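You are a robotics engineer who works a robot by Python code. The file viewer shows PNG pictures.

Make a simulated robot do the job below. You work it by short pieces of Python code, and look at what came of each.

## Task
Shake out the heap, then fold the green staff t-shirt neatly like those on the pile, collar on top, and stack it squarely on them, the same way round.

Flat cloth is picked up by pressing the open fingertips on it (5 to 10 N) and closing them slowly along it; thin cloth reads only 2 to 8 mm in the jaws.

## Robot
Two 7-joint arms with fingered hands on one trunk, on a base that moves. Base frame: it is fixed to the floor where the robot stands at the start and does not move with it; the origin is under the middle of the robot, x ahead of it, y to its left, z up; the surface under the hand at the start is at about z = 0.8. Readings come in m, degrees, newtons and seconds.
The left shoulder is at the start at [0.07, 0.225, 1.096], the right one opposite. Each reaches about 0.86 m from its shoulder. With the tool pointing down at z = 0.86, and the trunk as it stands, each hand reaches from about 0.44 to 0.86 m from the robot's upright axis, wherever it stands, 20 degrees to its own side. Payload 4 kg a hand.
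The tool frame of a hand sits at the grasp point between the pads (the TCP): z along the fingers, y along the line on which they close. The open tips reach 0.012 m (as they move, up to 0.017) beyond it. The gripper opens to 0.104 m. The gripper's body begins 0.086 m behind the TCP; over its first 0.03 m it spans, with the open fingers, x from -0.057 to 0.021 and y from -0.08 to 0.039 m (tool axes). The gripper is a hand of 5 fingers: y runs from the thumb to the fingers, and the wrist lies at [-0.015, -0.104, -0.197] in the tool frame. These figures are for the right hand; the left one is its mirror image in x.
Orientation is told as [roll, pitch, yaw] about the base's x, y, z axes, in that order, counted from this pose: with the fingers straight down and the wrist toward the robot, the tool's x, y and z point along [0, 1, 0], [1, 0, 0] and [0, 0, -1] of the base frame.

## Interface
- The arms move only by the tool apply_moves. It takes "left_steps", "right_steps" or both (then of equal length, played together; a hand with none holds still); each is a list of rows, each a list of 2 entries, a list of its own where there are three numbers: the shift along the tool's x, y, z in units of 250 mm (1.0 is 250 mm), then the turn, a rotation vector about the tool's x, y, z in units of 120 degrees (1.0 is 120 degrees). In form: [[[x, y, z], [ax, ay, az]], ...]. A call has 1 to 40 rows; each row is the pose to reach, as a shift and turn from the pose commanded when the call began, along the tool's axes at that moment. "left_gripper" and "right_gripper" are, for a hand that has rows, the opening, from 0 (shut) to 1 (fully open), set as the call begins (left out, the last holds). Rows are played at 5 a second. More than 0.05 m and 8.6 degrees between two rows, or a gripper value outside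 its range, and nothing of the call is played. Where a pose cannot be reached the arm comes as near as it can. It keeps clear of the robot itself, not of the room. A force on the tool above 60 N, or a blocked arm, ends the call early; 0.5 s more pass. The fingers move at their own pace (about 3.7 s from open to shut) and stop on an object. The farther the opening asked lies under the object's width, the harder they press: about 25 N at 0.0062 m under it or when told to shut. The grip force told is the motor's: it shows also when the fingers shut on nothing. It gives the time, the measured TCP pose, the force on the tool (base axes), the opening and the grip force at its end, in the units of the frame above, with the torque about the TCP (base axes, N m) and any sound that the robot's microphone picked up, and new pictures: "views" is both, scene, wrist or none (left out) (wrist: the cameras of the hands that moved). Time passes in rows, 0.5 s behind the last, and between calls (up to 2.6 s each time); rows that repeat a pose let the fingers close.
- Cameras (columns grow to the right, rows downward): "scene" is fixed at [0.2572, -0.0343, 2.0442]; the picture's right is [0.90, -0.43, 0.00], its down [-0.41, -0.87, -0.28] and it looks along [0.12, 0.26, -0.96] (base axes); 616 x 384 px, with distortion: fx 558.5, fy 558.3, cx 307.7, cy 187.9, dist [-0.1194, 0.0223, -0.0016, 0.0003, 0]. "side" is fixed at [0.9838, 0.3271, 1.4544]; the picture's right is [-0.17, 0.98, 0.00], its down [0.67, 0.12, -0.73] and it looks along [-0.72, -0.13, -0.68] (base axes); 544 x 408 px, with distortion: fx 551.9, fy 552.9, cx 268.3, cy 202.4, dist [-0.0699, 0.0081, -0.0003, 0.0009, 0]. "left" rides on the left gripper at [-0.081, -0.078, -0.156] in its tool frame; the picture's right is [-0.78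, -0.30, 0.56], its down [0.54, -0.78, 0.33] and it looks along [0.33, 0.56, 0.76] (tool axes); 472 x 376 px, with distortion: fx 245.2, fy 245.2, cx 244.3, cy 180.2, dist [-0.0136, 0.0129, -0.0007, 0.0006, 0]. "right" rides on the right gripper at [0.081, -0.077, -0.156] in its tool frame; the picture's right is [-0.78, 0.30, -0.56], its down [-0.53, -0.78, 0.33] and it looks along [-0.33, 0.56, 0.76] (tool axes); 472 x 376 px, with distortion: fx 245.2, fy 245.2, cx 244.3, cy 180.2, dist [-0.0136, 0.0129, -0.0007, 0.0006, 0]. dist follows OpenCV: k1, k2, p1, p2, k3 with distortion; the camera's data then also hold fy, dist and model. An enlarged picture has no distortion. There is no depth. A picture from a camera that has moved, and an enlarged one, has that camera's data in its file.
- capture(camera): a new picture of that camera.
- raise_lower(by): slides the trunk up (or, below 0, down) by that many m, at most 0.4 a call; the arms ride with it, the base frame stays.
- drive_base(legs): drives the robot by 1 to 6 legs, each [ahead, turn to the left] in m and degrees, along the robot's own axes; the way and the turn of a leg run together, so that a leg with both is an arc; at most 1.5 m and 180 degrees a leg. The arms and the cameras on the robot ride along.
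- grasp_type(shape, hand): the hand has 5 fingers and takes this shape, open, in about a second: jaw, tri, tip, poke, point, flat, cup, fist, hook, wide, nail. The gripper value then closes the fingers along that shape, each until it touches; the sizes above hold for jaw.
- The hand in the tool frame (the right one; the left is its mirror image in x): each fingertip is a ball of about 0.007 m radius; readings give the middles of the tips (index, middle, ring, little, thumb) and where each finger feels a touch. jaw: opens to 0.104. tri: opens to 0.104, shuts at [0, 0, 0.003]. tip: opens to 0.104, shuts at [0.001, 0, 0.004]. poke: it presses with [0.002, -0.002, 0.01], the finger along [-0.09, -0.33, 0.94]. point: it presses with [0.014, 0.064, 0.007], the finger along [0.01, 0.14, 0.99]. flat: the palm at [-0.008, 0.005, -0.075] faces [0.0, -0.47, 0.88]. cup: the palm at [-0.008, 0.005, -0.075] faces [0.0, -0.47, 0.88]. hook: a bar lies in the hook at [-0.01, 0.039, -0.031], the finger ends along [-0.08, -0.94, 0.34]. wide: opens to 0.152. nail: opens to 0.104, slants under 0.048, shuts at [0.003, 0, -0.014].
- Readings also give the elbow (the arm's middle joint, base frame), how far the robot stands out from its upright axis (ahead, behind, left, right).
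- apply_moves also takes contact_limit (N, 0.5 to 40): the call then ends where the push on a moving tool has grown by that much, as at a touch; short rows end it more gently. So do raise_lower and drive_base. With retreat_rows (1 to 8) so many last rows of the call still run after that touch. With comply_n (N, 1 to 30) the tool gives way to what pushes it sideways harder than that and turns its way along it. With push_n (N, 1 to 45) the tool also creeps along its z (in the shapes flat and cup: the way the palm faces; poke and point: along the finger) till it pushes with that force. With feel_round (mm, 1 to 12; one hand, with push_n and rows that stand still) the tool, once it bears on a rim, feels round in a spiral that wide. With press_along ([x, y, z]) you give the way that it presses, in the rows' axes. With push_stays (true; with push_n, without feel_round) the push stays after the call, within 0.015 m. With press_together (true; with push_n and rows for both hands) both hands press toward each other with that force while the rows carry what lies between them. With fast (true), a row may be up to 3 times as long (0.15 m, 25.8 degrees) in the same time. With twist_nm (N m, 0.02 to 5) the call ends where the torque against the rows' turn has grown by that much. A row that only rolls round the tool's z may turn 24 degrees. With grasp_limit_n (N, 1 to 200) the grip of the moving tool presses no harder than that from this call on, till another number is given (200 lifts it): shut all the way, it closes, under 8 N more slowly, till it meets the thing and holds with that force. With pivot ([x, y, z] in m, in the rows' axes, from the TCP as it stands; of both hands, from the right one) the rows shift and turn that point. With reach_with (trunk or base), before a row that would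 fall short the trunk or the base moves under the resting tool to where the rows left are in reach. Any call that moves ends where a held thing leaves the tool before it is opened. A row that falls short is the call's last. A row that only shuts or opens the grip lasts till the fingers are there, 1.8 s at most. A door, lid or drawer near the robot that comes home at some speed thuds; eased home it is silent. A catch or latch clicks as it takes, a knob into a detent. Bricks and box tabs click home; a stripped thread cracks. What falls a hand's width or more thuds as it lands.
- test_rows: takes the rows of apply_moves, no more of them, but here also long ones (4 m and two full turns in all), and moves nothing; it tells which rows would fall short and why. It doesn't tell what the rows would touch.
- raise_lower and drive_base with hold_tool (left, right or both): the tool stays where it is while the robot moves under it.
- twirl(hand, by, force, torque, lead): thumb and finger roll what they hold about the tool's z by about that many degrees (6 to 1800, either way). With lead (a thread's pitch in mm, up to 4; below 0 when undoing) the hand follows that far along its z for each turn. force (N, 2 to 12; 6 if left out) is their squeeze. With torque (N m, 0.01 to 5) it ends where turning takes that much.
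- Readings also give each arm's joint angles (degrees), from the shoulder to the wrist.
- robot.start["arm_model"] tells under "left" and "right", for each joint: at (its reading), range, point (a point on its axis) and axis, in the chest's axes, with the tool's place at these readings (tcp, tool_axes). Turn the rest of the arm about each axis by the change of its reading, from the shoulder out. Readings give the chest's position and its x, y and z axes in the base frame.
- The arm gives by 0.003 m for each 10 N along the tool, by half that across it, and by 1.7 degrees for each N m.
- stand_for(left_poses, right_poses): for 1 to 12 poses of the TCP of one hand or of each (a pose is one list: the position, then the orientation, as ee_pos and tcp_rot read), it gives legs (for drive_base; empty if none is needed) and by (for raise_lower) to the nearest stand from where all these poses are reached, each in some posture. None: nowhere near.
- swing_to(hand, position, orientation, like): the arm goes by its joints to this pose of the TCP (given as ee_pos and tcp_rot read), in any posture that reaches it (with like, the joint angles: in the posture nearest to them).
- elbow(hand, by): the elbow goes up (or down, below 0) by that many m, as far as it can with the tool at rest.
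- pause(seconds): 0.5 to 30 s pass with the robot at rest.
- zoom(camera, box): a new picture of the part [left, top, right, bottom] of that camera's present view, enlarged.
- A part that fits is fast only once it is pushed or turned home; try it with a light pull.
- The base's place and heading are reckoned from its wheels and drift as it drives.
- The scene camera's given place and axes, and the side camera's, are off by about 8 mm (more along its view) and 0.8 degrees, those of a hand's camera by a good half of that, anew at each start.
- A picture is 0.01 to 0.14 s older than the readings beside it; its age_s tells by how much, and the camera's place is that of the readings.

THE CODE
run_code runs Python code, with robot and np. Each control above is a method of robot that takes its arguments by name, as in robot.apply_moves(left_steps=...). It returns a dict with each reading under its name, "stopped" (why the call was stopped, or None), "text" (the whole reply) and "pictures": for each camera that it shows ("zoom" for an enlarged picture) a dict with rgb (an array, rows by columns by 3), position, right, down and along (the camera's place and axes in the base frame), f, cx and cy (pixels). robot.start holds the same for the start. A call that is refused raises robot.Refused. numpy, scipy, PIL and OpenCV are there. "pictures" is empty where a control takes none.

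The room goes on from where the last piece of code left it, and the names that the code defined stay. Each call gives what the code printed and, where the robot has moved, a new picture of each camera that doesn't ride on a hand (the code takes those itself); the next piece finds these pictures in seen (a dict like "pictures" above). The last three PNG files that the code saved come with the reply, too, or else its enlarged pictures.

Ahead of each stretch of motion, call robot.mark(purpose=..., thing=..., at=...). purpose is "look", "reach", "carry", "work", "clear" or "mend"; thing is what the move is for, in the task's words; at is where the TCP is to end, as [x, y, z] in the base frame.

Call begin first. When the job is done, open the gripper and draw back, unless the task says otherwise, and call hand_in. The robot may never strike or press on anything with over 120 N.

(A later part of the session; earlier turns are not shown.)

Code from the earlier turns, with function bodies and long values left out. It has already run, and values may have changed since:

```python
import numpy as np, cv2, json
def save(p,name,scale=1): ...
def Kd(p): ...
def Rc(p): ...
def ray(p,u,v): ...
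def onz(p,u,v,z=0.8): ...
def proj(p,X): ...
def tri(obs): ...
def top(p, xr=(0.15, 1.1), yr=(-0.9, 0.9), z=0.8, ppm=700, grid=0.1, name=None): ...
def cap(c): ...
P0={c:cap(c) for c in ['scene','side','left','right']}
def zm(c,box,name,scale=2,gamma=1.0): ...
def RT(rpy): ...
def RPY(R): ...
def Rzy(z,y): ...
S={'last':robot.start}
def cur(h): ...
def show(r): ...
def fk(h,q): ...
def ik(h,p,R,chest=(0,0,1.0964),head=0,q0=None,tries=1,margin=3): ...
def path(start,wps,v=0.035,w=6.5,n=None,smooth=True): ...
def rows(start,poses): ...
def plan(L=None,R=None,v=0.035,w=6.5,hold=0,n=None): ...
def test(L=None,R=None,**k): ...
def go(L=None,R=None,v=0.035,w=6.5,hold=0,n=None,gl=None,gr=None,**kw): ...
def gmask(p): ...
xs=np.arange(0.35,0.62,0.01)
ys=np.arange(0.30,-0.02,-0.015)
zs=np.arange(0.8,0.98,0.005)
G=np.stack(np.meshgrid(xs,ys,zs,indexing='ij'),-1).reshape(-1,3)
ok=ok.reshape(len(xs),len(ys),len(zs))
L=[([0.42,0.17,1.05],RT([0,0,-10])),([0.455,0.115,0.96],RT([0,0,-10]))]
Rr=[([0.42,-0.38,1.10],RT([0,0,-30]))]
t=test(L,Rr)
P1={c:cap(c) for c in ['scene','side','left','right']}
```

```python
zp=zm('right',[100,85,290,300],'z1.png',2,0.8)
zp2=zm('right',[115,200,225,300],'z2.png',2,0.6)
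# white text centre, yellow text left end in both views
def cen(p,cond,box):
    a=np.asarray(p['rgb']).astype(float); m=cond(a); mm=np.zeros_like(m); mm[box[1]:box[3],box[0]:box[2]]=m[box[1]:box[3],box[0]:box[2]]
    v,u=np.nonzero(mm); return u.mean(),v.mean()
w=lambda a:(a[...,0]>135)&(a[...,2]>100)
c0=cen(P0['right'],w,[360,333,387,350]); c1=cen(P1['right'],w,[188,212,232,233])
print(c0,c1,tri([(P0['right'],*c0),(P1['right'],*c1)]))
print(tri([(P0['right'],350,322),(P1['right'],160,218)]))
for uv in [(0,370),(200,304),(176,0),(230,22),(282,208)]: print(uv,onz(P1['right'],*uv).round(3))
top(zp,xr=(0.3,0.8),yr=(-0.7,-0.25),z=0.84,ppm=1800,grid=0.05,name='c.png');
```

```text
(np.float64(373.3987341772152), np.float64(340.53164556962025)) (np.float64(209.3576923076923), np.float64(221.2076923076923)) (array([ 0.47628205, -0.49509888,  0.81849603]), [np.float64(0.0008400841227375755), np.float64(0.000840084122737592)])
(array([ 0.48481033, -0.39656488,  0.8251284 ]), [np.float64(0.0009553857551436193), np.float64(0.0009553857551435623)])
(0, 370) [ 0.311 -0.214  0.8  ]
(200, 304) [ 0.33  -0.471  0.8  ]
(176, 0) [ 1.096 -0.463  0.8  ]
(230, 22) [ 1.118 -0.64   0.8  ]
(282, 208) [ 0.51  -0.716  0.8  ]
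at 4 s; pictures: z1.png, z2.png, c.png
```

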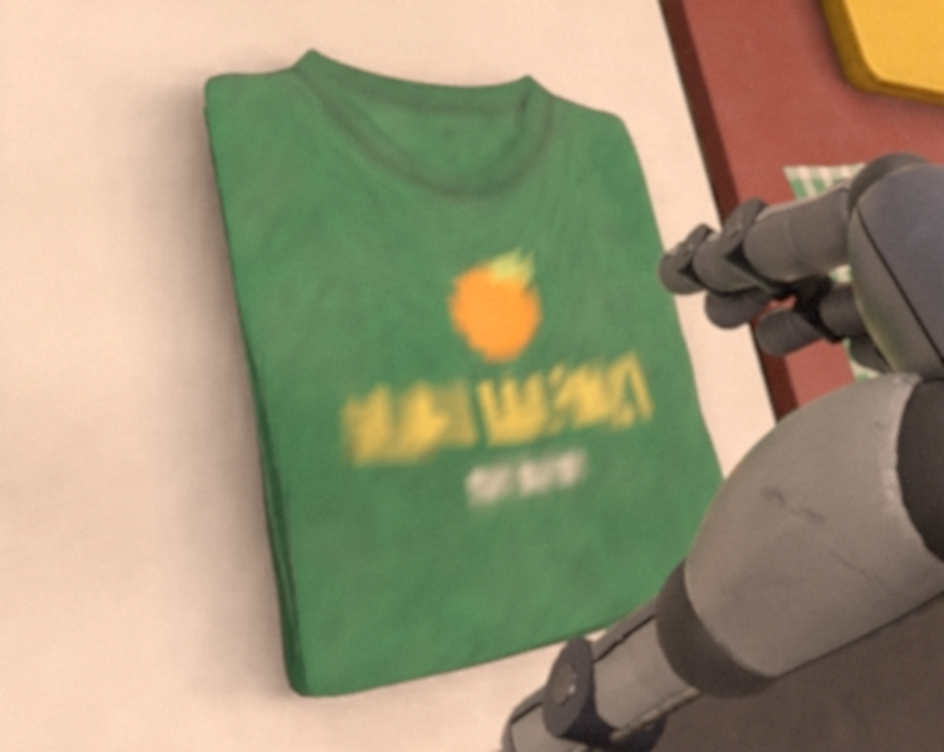

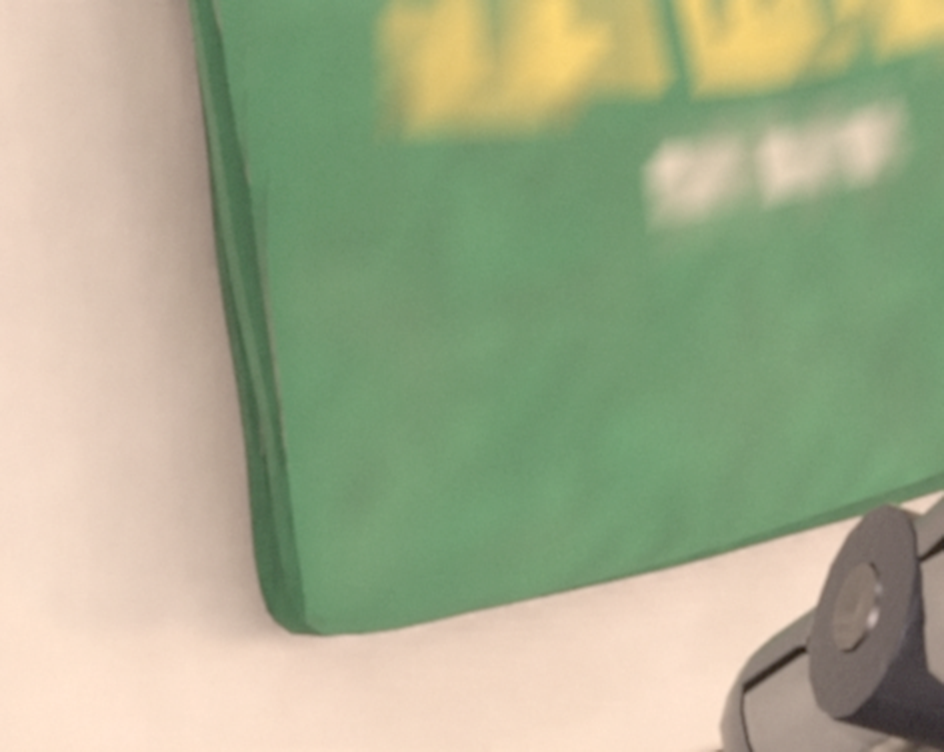

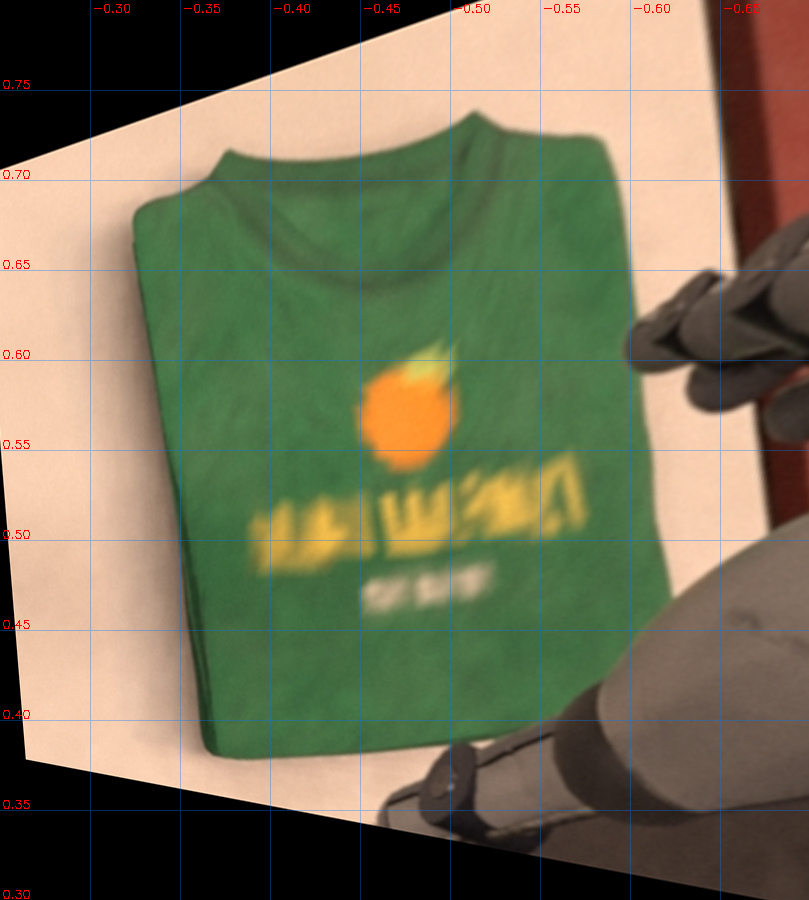

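```python
robot.mark(purpose='reach',thing='heap (green t-shirt)',at=[0.462,0.10,0.865])
r=go(L=[([0.462,0.10,0.865],RT([0,0,-10]))],v=0.025)
r=go(L=[([0.462,0.10,0.865],None)],n=1,hold=9,gl=0.0,views='wrist')
print(r['text'])
save(cap('left'),'a.png',2)
```

```text
t 4.8 stopped: None
  left [0.4625, 0.0989, 0.8655] [-0.3, -0.3, -10.0] F [0.9, 1.0, 0.3] open 0.104 grip 0.0 q [-60.5, 146.4, 50.1, 130.0, 51.4, -56.5, 101.1]
  right [0.4195, -0.3802, 1.0998] [0.2, 0.2, -30.2] F [-0.4, 0.6, -1.1] open 0.1037 grip 0.0 q [124.2, 78.2, -85.2, 122.7, -99.4, 106.9, -112.8]
  base [-0.0001, -0.0002, -0.1] chest [0.0001, -0.0003, 1.0968]
t 7.2 stopped: None
  left [0.4624, 0.1007, 0.8652] [-0.3, -0.2, -10.1] F [1.3, 0.3, 0.0] open 0.0455 grip 0.0 q [-60.4, 146.1, 49.9, 130.0, 51.4, -56.4, 100.8]
  right [0.4196, -0.3801, 1.0999] [0.2, 0.2, -30.2] F [-0.3, 0.8, -0.8] open 0.1037 grip 0.0 q [124.2, 78.2, -85.2, 122.7, -99.3, 107.0, -112.8]
  base [-0.0001, -0.0002, -0.1] chest [0.0002, -0.0001, 1.0967]
time: 7.2
left_ee_pos: [0.4624, 0.1007, 0.8652]
left_tcp_rot: [-0.3, -0.2, -10.1]
left_contact_force: [1.3, 0.3, 0.0]
left_mean force: [1.16, 0.23, 0.15]
left_wrist_torque: [-0.21, 0.06, 0.01]
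left_opening: 0.0455
left_grasp_force: 0.0
left_shape: jaw
left_fingertips: [[-0.0065, 0.0291, 0.004], [0.0111, 0.0269, 0.0032], [0.0264, 0.027, 0.0003], [0.0417, 0.0282, -0.0124], [-0.0007, -0.0324, 0.0028]]
left_joint angles: [-60.4, 146.1, 49.9, 130.0, 51.4, -56.4, 100.8]
left_elbow: [0.322, 0.397, 1.225]
right_ee_pos: [0.4196, -0.3801, 1.0999]
right_tcp_rot: [0.2, 0.2, -30.2]
right_contact_force: [-0.3, 0.8, -0.8]
right_mean force: [-0.3, 0.77, -0.87]
right_wrist_torque: [-0.11, -0.07, 0.02]
right_opening: 0.1037
right_grasp_force: 0.0
right_shape: jaw
right_fingertips: [[0.0059, 0.0575, 0.0024], [-0.0117, 0.059, 0.0047], [-0.0275, 0.0591, -0.0002], [-0.0432, 0.0568, -0.0183], [-0.0004, -0.0585, 0.0023]]
right_joint angles: [124.2, 78.2, -85.2, 122.7, -99.3, 107.0, -112.8]
right_elbow: [0.141, -0.544, 1.147]
left joints allow a turn about the tool's z of: [40.0, -10.0]
trunk travel left (down, up): [-0.591, 0.349]
robot x, y, heading: [-0.0001, -0.0002, -0.1]
stands out: [0.53, 0.27, 0.47, 0.61]
chest position: [0.0002, -0.0001, 1.0967]
chest axes: [[1.0, 0.0, -0.0001], [0.0, 1.0, 0.0001], [0.0001, -0.0001, 1.0]]
at 7 s; pictures: scene, side, a.png
```

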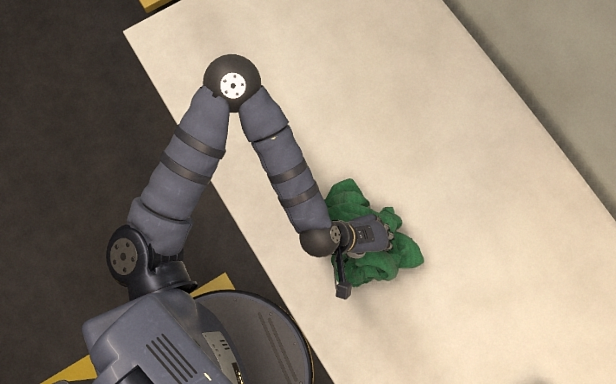

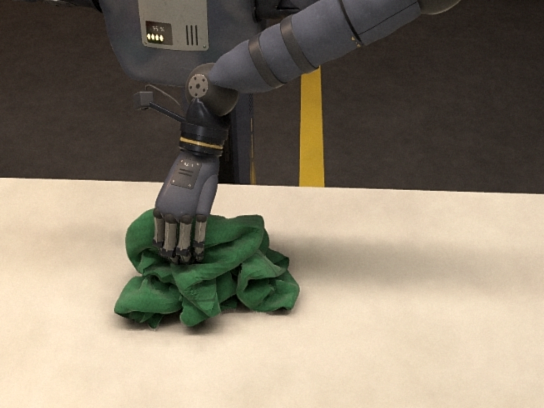

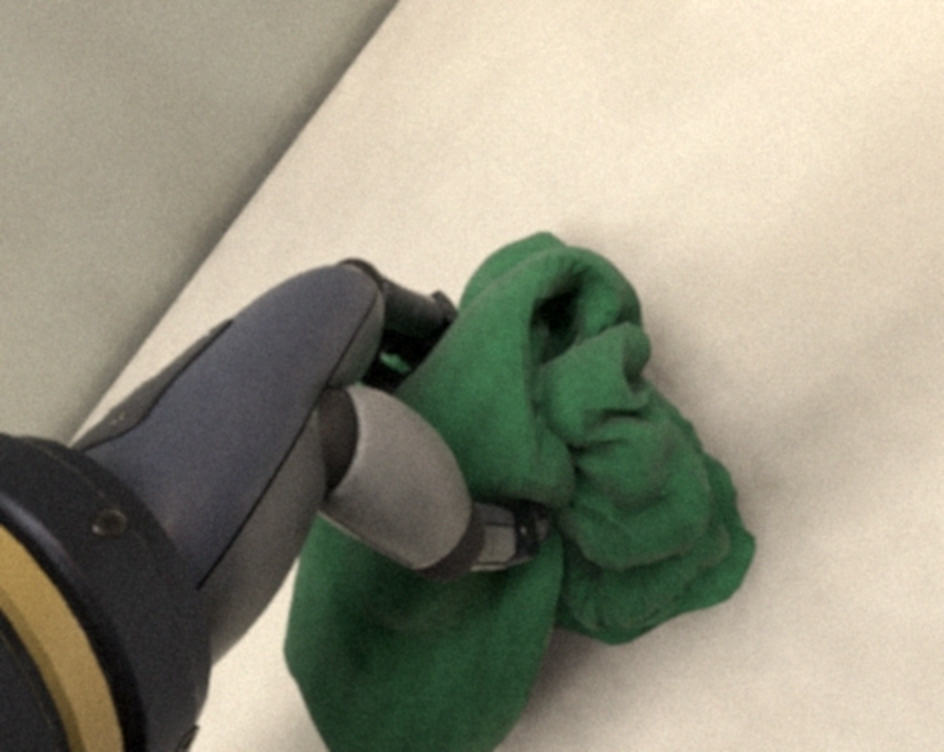

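```python
r=robot.pause(seconds=1.5); show(r)
q0=r['left_joint angles']
for z in [1.45,1.6,1.75]:
  for rpy in [(0,0,-10),(0,-30,-20),(0,-50,-20),(0,-70,-20)]:
    e,q=ik('left',[0.52,0.22,z],RT(rpy),chest=(0,0,1.436),q0=q0)
    print(z,rpy,round(e,2),q.round(0), fk('left',q)[2][3].round(2))
```

```text
t 11.3 stopped: None
  left [0.4624, 0.1007, 0.8653] [-0.3, -0.2, -10.1] F [1.2, 0.3, 0.1] open 0.0 grip 25.0 q [-60.4, 146.0, 49.9, 130.0, 51.4, -56.3, 100.8]
  right [0.4195, -0.3801, 1.0999] [0.2, 0.2, -30.2] F [-0.3, 0.7, -0.9] open 0.1037 grip 0.1 q [124.2, 78.2, -85.2, 122.7, -99.3, 107.0, -112.8]
  base [-0.0001, -0.0002, -0.1] chest [0.0001, -0.0001, 1.0967]
1.45 (0, 0, -10) 0.0 [-44. 126.  71. 108.  96. -73.  44.] [0.22 0.48 0.15]
1.45 (0, -30, -20) 0.0 [-37. 108.  59. 128.  68. -44.  51.] [0.15 0.53 0.09]
1.45 (0, -50, -20) 0.0 [-47.  98.  59. 137.  23. -35.  79.] [0.12 0.55 0.04]
1.45 (0, -70, -20) 0.0 [-61.  97.  56. 139. -36. -42. 121.] [0.12 0.55 0.02]
1.6 (0, 0, -10) 0.0 [-35. 137.  76.  84. 108. -86.  31.] [0.22 0.43 0.21]
1.6 (0, -30, -20) 0.0 [-34. 118.  77. 109.  92. -58.  35.] [0.17 0.51 0.14]
1.6 (0, -50, -20) 0.0 [-30. 108.  67. 124.  64. -40.  55.] [0.14 0.53 0.1 ]
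1.6 (0, -70, -20) 0.0 [-43. 101.  69. 133.  13. -34.  92.] [0.13 0.55 0.06]
1.75 (0, 0, -10) 4.2 [-33. 144.  90.  63. 104. -96.  23.] [0.22 0.4  0.23]
1.75 (0, -30, -20) 0.0 [-27. 134.  81.  79. 106. -69.  21.] [0.18 0.45 0.22]
1.75 (0, -50, -20) 0.0 [-30. 122.  83.  99.  88. -51.  35.] [0.17 0.49 0.16]
1.75 (0, -70, -20) 0.0 [-23. 114.  69. 113.  51. -31.  69.] [0.14 0.52 0.14]
at 11 s; pictures: scene, side
```

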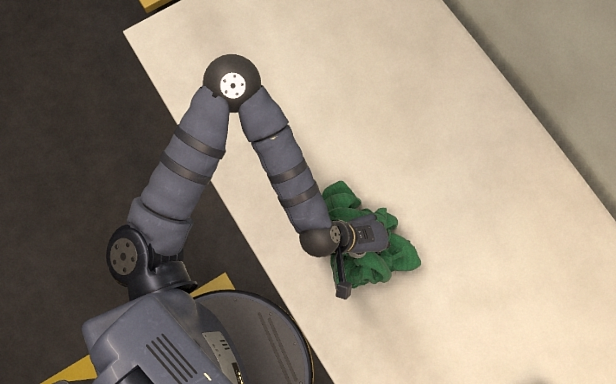

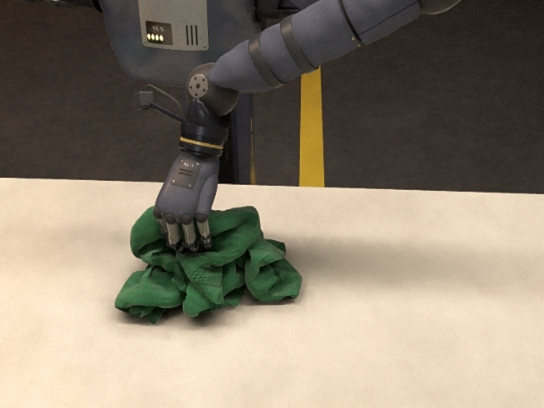

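```python
print(r['text'])
robot.mark(purpose='work',thing='heap (green t-shirt), lift to shake out',at=[0.462,0.10,1.2])
r=robot.raise_lower(by=0.335); show(r)
save(cap('left'),'a.png',2)
```

```text
time: 11.3
left_ee_pos: [0.4624, 0.1007, 0.8653]
left_tcp_rot: [-0.3, -0.2, -10.1]
left_contact_force: [1.2, 0.3, 0.1]
left_mean force: [1.21, 0.29, 0.08]
left_wrist_torque: [-0.22, 0.03, 0.0]
left_opening: 0.0
left_grasp_force: 25.0
left_shape: jaw
left_fingertips: [[-0.0084, 0.0049, 0.0053], [0.0075, 0.0027, 0.0053], [0.0284, 0.0012, 0.0013], [0.0435, 0.0011, -0.0124], [-0.0003, -0.0237, 0.0046]]
left_joint angles: [-60.4, 146.0, 49.9, 130.0, 51.4, -56.3, 100.8]
left_elbow: [0.322, 0.397, 1.225]
right_ee_pos: [0.4195, -0.3801, 1.0999]
right_tcp_rot: [0.2, 0.2, -30.2]
right_contact_force: [-0.3, 0.7, -0.9]
right_mean force: [-0.28, 0.76, -0.84]
right_wrist_torque: [-0.11, -0.07, 0.03]
right_opening: 0.1037
right_grasp_force: 0.1
right_shape: jaw
right_fingertips: [[0.0059, 0.0575, 0.0024], [-0.0117, 0.059, 0.0047], [-0.0275, 0.0591, -0.0002], [-0.0432, 0.0568, -0.0183], [-0.0004, -0.0585, 0.0023]]
right_joint angles: [124.2, 78.2, -85.2, 122.7, -99.3, 107.0, -112.8]
right_elbow: [0.141, -0.544, 1.147]
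trunk travel left (down, up): [-0.591, 0.349]
robot x, y, heading: [-0.0001, -0.0002, -0.1]
stands out: [0.51, 0.27, 0.47, 0.61]
chest position: [0.0001, -0.0001, 1.0967]
chest axes: [[1.0, 0.0, -0.0001], [0.0, 1.0, 0.0001], [0.0001, -0.0001, 1.0]]
t 15.8 stopped: None
  left [0.4628, 0.1008, 1.1991] [-0.3, -0.2, -10.1] F [0.9, -1.3, -1.7] open 0.0 grip 25.0 q [-60.6, 146.0, 49.8, 130.0, 51.1, -56.3, 100.9]
  right [0.4198, -0.3802, 1.4337] [0.2, 0.3, -30.2] F [0.8, -0.9, -1.6] open 0.1037 grip 0.0 q [124.1, 78.3, -85.3, 122.8, -99.4, 106.8, -112.7]
  base [-0.0001, -0.0002, -0.1] chest [0.0004, -0.0001, 1.432]
at 16 s; pictures: scene, side, a.png
```

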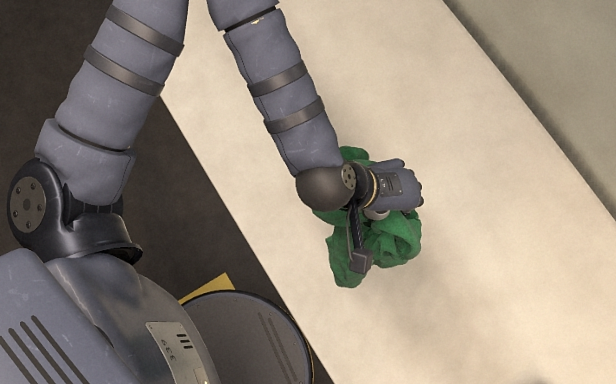

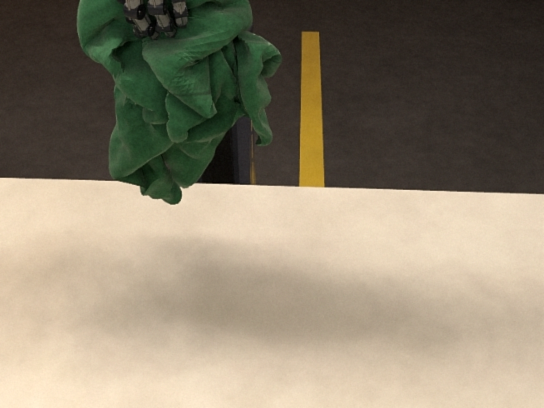

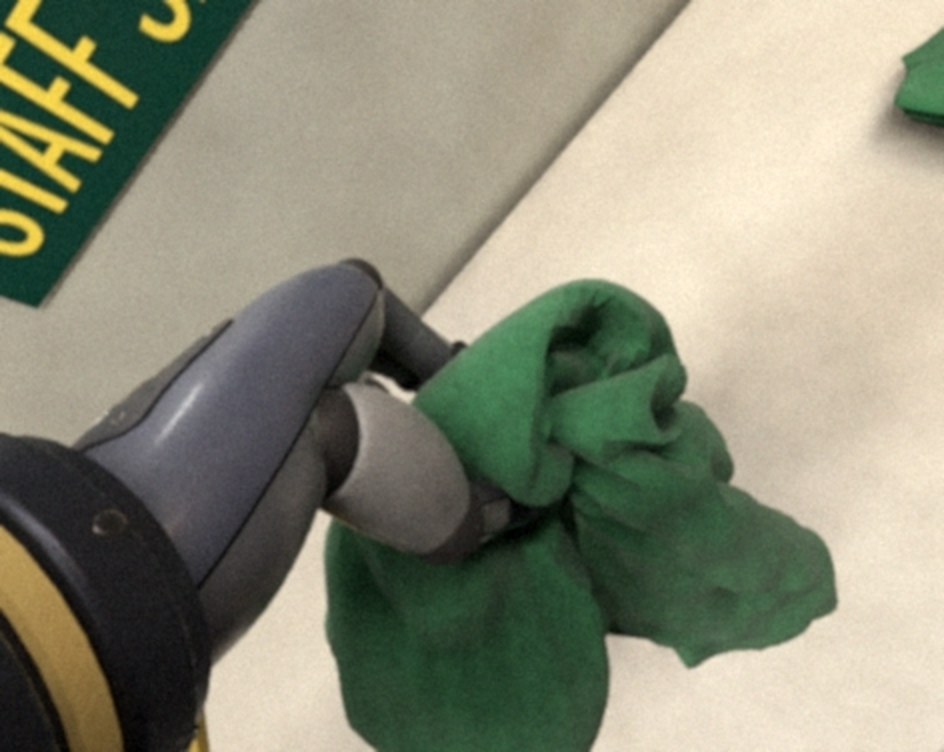

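```python
P2={c:cap(c) for c in ['scene','side','left','right']}
z1=zm('side',[50,0,320,215],'z1.png',2,0.7)
z2=zm('scene',[290,135,450,300],'z2.png',2,0.7)
save(P2['right'],'a.png',2)
```

```text
at 17 s; pictures: z1.png, z2.png, a.png
```

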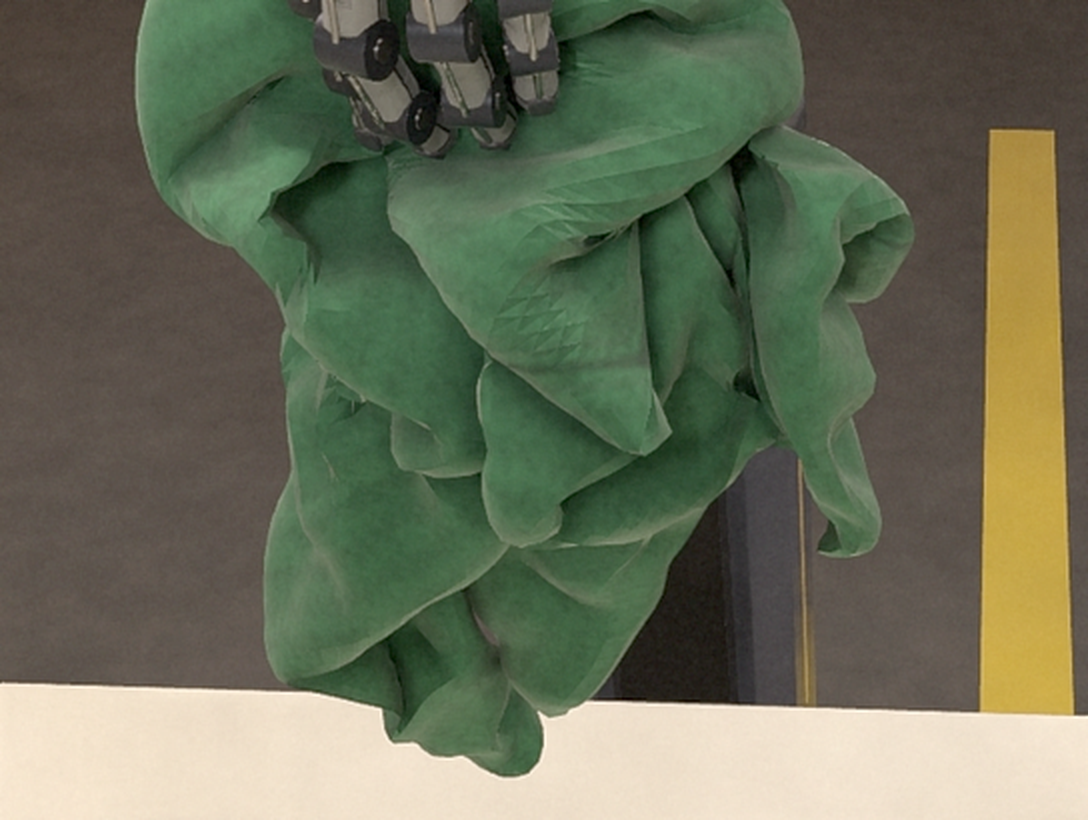

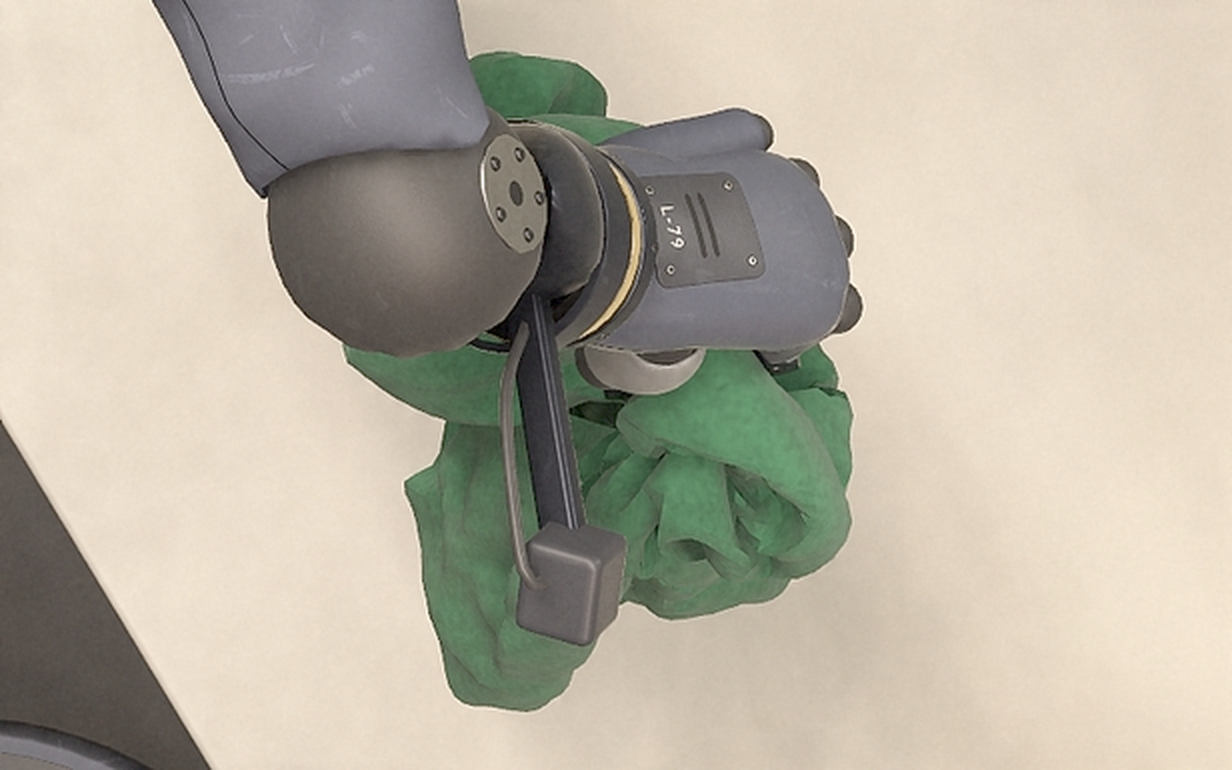

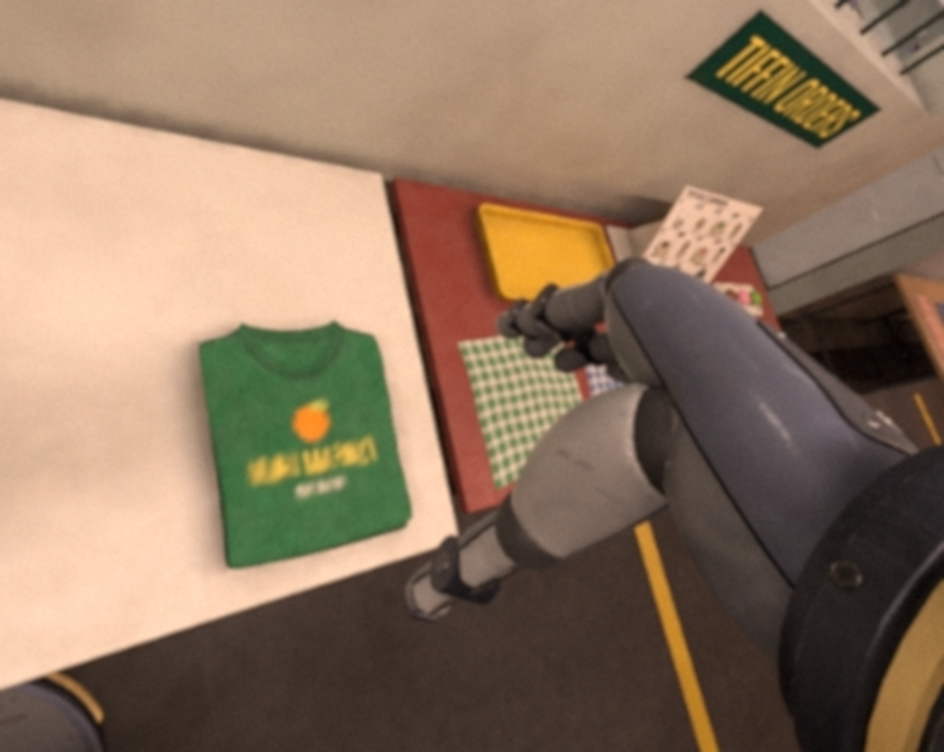

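```python
robot.mark(purpose='work',thing='heap (green t-shirt), shake out',at=[0.52,0.18,1.30])
Rl=RT([0,-15,-15])
st=cur('left')
ps=path(st,[([0.52,0.18,1.42],Rl)],v=0.06,w=10)
for k in range(3):
    ps+=[(np.array([0.52,0.18,1.28]),Rl)]*1+[(np.array([0.52,0.18,1.42]),Rl)]*1
ps+=[(np.array([0.52,0.18,1.28]),Rl)]*2+[(np.array([0.52,0.18,1.42]),Rl)]*2+[(np.array([0.52,0.18,1.30]),Rl)]*3
rw=rows(st,ps)
print(robot.test_rows(left_steps=rw)['text'][:200])
r=robot.apply_moves(left_steps=rw,fast=True); show(r)
P3={c:cap(c) for c in ['scene','side','left','right']}
save(P3['left'],'a.png',2)
```

```text
every row is in reach
left fingertips at the last pose, as now bent (base frame): [[0.523, 0.171, 1.297], [0.526, 0.187, 1.296], [0.528, 0.207, 1.3], [0.529, 0.222, 1.313], [0.498, 0.186, 1.291]]
t 22.5 stopped: None
  left [0.5201, 0.1799, 1.3003] [0.1, -14.7, -14.7] F [1.3, -0.4, -0.7] open 0.0 grip 25.3 q [-44.5, 126.3, 44.2, 129.7, 50.3, -45.0, 80.5]
  right [0.4207, -0.3797, 1.4351] [0.0, 0.0, -30.2] F [0.4, 0.1, -1.6] open 0.1037 grip 0.1 q [124.3, 78.0, -85.1, 122.6, -99.5, 107.2, -112.9]
  base [-0.0001, -0.0002, -0.1] chest [0.001, 0.0006, 1.4304]
at 23 s; pictures: scene, side, a.png
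```

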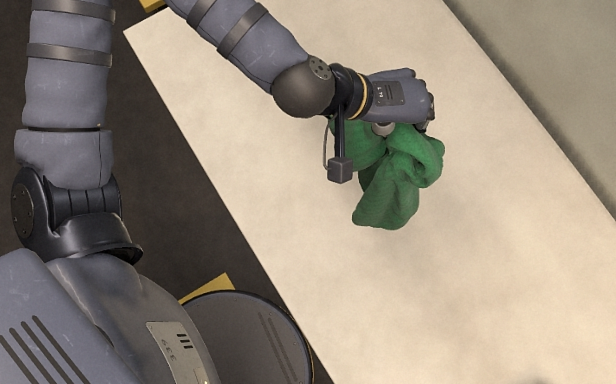

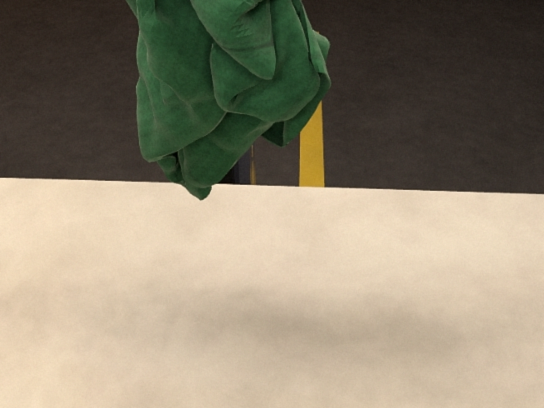

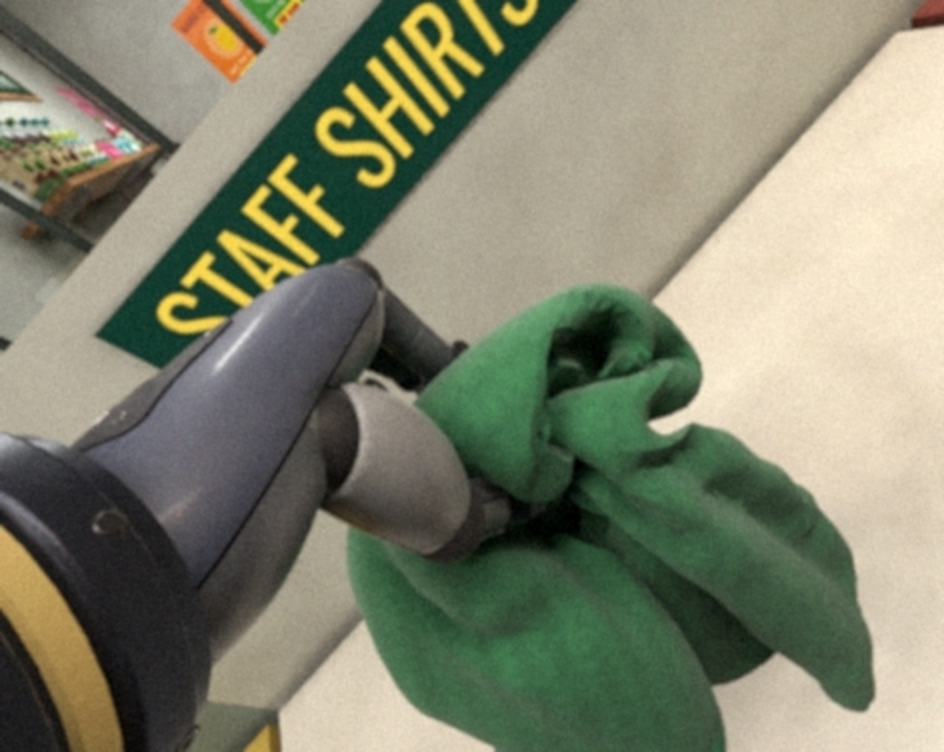

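```python
z1=zm('side',[120,0,350,210],'z1.png',2,0.65)
z2=zm('side',[190,0,340,150],'z2.png',2,0.6)
z3=zm('scene',[320,105,460,240],'z3.png',2,0.7)
```

```text
at 24 s; pictures: z1.png, z2.png, z3.png
```

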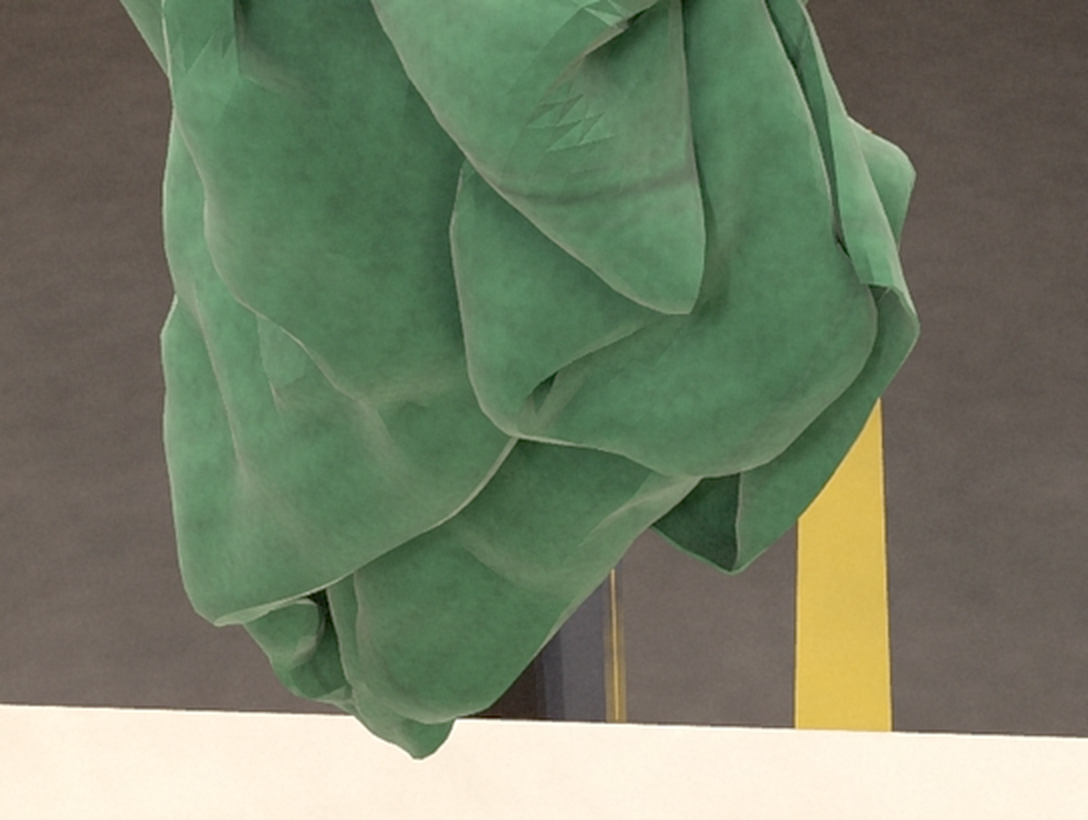

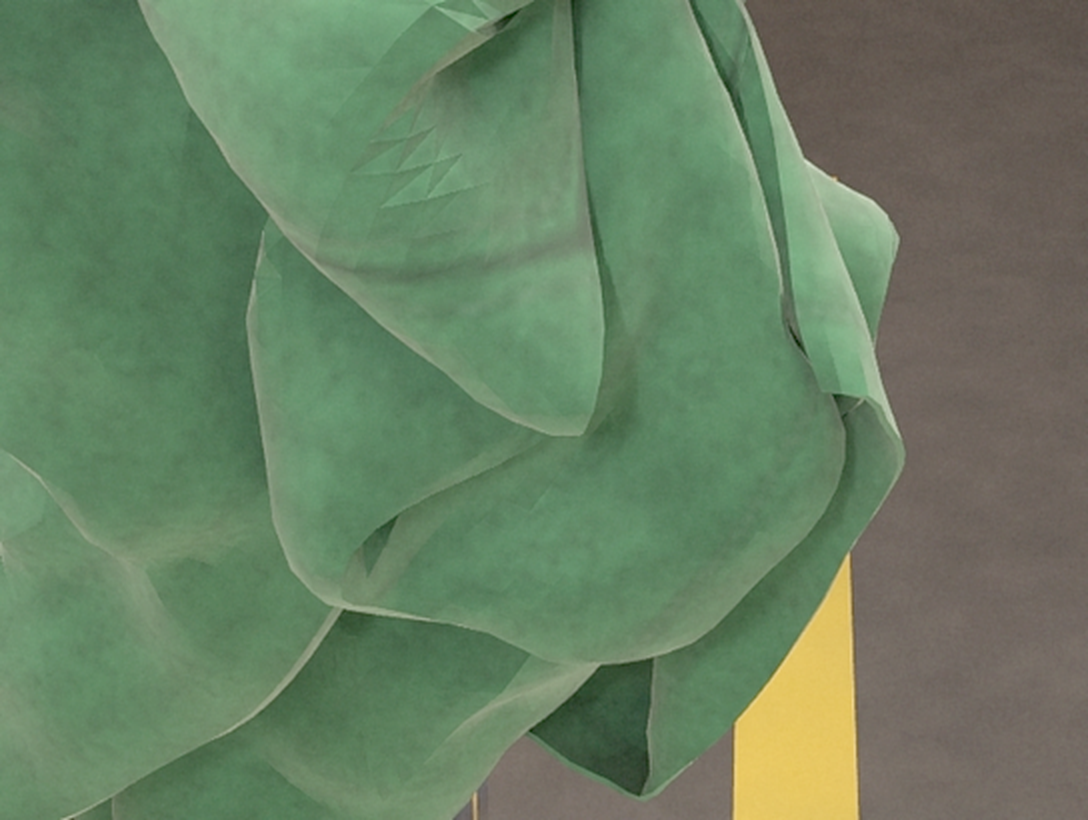

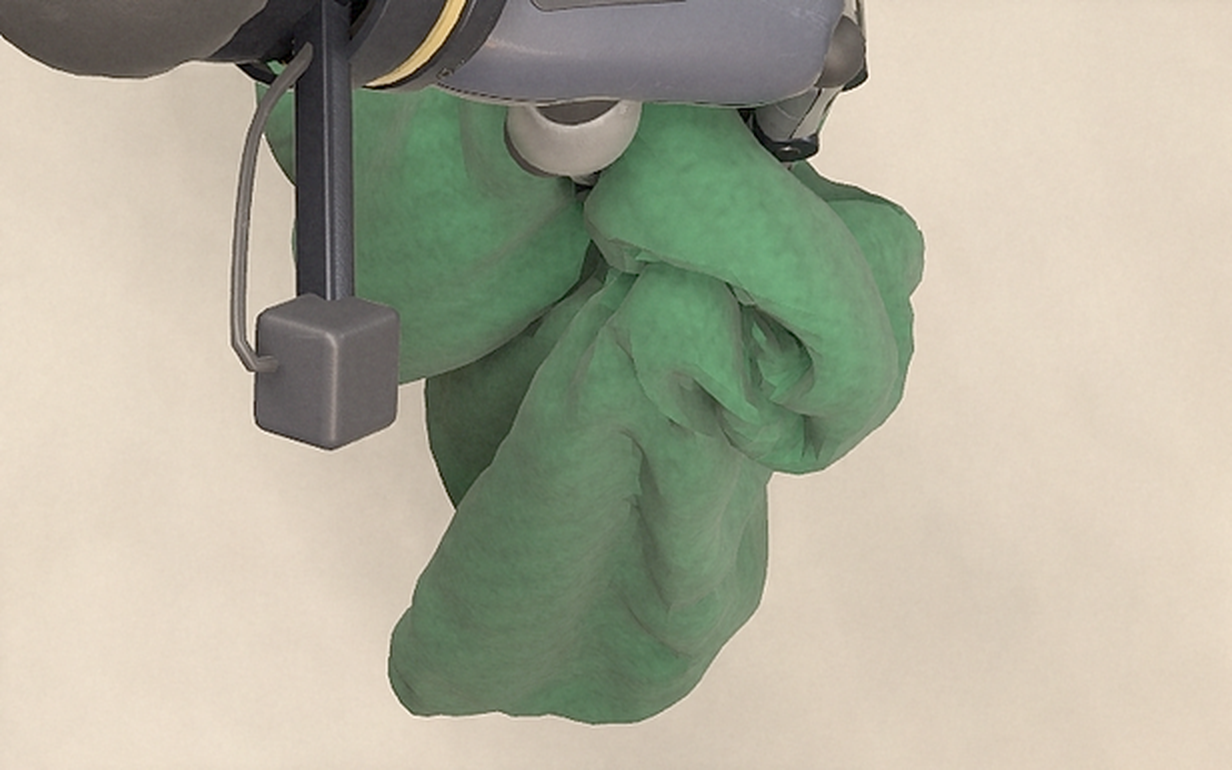

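```python
sd=P3['side'];sc=P3['scene'];lc=P3['left']
for nm,uv in [('low',(201,198)),('left tip',(150,161)),('V',(283,148)),('rt',(330,83)),('seam tip',(271,78))]:
    o,d=ray(sd,*uv); print(nm,[ (o+d*(x-o[0])/d[0]).round(3).tolist() for x in (0.45,0.5,0.55,0.6)])
print(tri([(sc,353,222),(lc,433,353)]))
q0=S['last']['right_joint angles']
for p,z,y in [([0.42,-0.10,1.13],(0.35,0.85,-0.3),(0.9,-0.3,0)),([0.40,-0.08,1.13],(0.5,0.8,-0.35),(0.8,-0.5,0)),([0.40,-0.08,1.13],(0.2,0.8,-0.5),(1,-0.2,0))]:
    R=Rzy(z,y); e,q=ik('right',p,R,chest=(0,0,1.43),q0=q0); print(RPY(R).round(0),round(e,2),q.round(0))
    test(R=[(p,R)])
```

```text
low [[0.45, 0.139, 0.945], [0.5, 0.156, 0.993], [0.55, 0.174, 1.041], [0.6, 0.192, 1.088]]
left tip [[0.45, 0.073, 1.001], [0.5, 0.097, 1.043], [0.55, 0.121, 1.086], [0.6, 0.145, 1.128]]
V [[0.45, 0.25, 1.045], [0.5, 0.258, 1.084], [0.55, 0.265, 1.122], [0.6, 0.272, 1.16]]
rt [[0.45, 0.301, 1.141], [0.5, 0.303, 1.17], [0.55, 0.306, 1.2], [0.6, 0.308, 1.229]]
seam tip [[0.45, 0.235, 1.141], [0.5, 0.244, 1.17], [0.55, 0.252, 1.199], [0.6, 0.261, 1.229]]
(array([0.44989851, 0.15635841, 0.93498263]), [np.float64(0.000118383611373701), np.float64(0.00011838361137376286)])
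[ 72.  -1. -22.] 0.0 [  56.   62. -114.  129.  -54.  -53. -169.]
right hand would fall short: row 5, 6, 7, 8, 9, 10, 11, 12 (row 5: joint 4 at its end (1 is at the shoulder); short by 0.009 m and 2.0 degrees; another posture of the arm reaches the last pose; with reach_with the robot looks for a place from which the rows are in reach)
right fingertips at the last pose, as now bent (base frame): [[0.473, -0.118, 1.136], [0.473, -0.122, 1.119], [0.47, -0.131, 1.105], [0.46, -0.151, 1.096], [0.364, -0.077, 1.128]]
[ 70.   0. -32.] 0.0 [ -33.    1.   -9.  134. -161.   30. -127.]
right hand would fall short: row 5, 6, 7, 8, 9, 10, 11, 12, 13 (row 5: joint 4 at its end (1 is at the shoulder); short by 0.026 m and 4.0 degrees; another posture of the arm reaches the last pose; with reach_with the robot looks for a place from which the rows are in reach)
right fingertips at the last pose, as now bent (base frame): [[0.45, -0.107, 1.135], [0.448, -0.112, 1.118], [0.443, -0.12, 1.104], [0.429, -0.139, 1.096], [0.349, -0.048, 1.129]]
[ 59.  -1. -13.] 0.0 [ -16.   37.  -21.  135. -161.   37. -103.]
right hand would fall short: row 6, 7, 8, 9, 10, 11, 12, 13 (row 6: joint 4 at its end (1 is at the shoulder); short by 0.027 m and 4.0 degrees; another posture of the arm reaches the last pose; with reach_with the robot looks for a place from which the rows are in reach)
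right fingertips at the last pose, as now bent (base frame): [[0.455, -0.088, 1.135], [0.455, -0.096, 1.12], [0.452, -0.108, 1.107], [0.445, -0.131, 1.104], [0.341, -0.066, 1.128]]
at 24 s; pictures: scene, side
```

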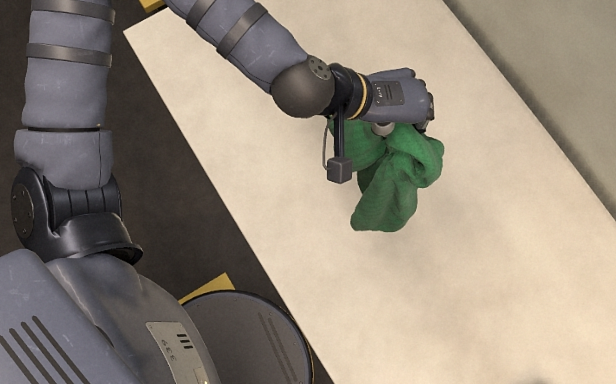

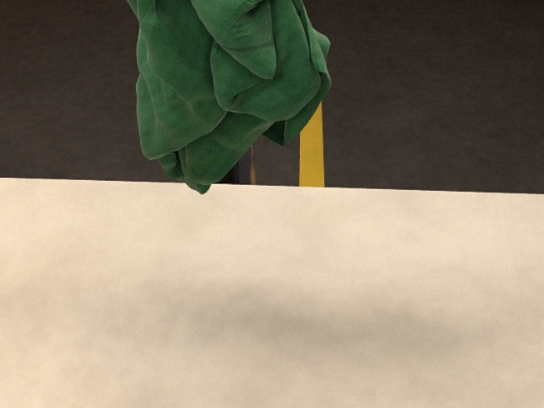

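```python
def wrist(h,p,R): return np.array(p)+R@np.array([-0.015 if h=='right' else 0.015,-0.104,-0.197])
def tst(L=None,R=None,**k):
    t=robot.test_rows(**plan(L,R,**k))['text']; return '\n'.join(l for l in t.split('\n') if 'fingertips' not in l)
for z,y in [((0.35,0.85,-0.3),(0.9,-0.3,0)),((0.1,0.9,-0.35),(1,-0.1,0)),((0.6,0.7,-0.3),(0.8,-0.6,0)),((0.5,0.7,-0.4),(0.8,-0.3,0.4))]:
    R=Rzy(z,y)
    W=[([0.50,-0.28,1.20],RT([25,0,-25])),([0.42,-0.06,1.02],R)]
    print(RPY(R).round(0),tst(R=W), ik('right',W[-1][0],R,chest=(0,0,1.43),q0=q0)[1].round(0))
```

```text
[ 72.  -1. -22.] every row is in reach [  30.   48.  -95.  108.  -67.  -48. -167.]
[69. -0. -6.] every row is in reach [  35.   52.  -94.  106.  -78.  -27. -156.]
[ 72.  -1. -40.] every row is in reach [ -31.   -7.  -11.  109. -147.    5. -147.]
[ 62. -26. -22.] every row is in reach [ -21.   19.  -26.  105. -130.  -11. -169.]
at 24 s; pictures: scene, side
```

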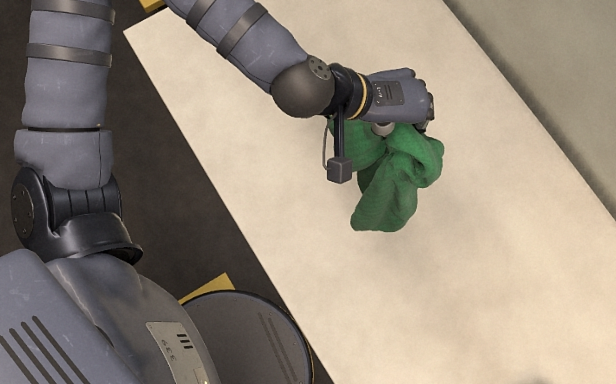

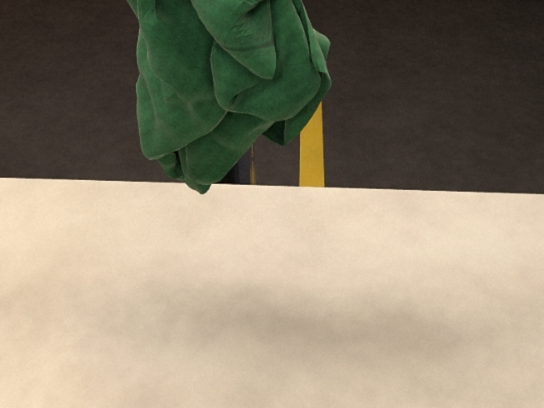

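```python
Rg=Rzy((0.35,0.85,-0.3),(0.9,-0.3,0))
robot.mark(purpose='reach',thing='lowest tip of the green t-shirt',at=[0.39,-0.03,1.01])
r=go(R=[([0.50,-0.28,1.20],RT([25,0,-25])),([0.39,-0.03,1.01],Rg)],v=0.042,w=7.5)
P4={c:cap(c) for c in ['scene','side','left','right']}
save(P4['right'],'a.png',2)
z1=zm('right',[0,100,260,340],'z1.png',2,0.65)
```

```text
t 29.0 stopped: None
  left [0.5194, 0.1793, 1.3009] [0.2, -14.7, -14.7] F [2.2, -2.3, -0.7] open 0.0 grip 24.4 q [-44.5, 126.2, 44.1, 129.9, 50.1, -45.0, 80.6]
  right [0.3876, -0.031, 1.0092] [71.9, -1.2, -21.9] F [-0.9, -0.6, -2.1] open 0.1037 grip 0.1 q [-24.9, 16.4, -24.3, 108.0, -148.5, 2.5, -130.3]
  base [-0.0001, -0.0002, -0.1] chest [0.0008, -0.0004, 1.4314]
at 30 s; pictures: scene, side, a.png, z1.png
```

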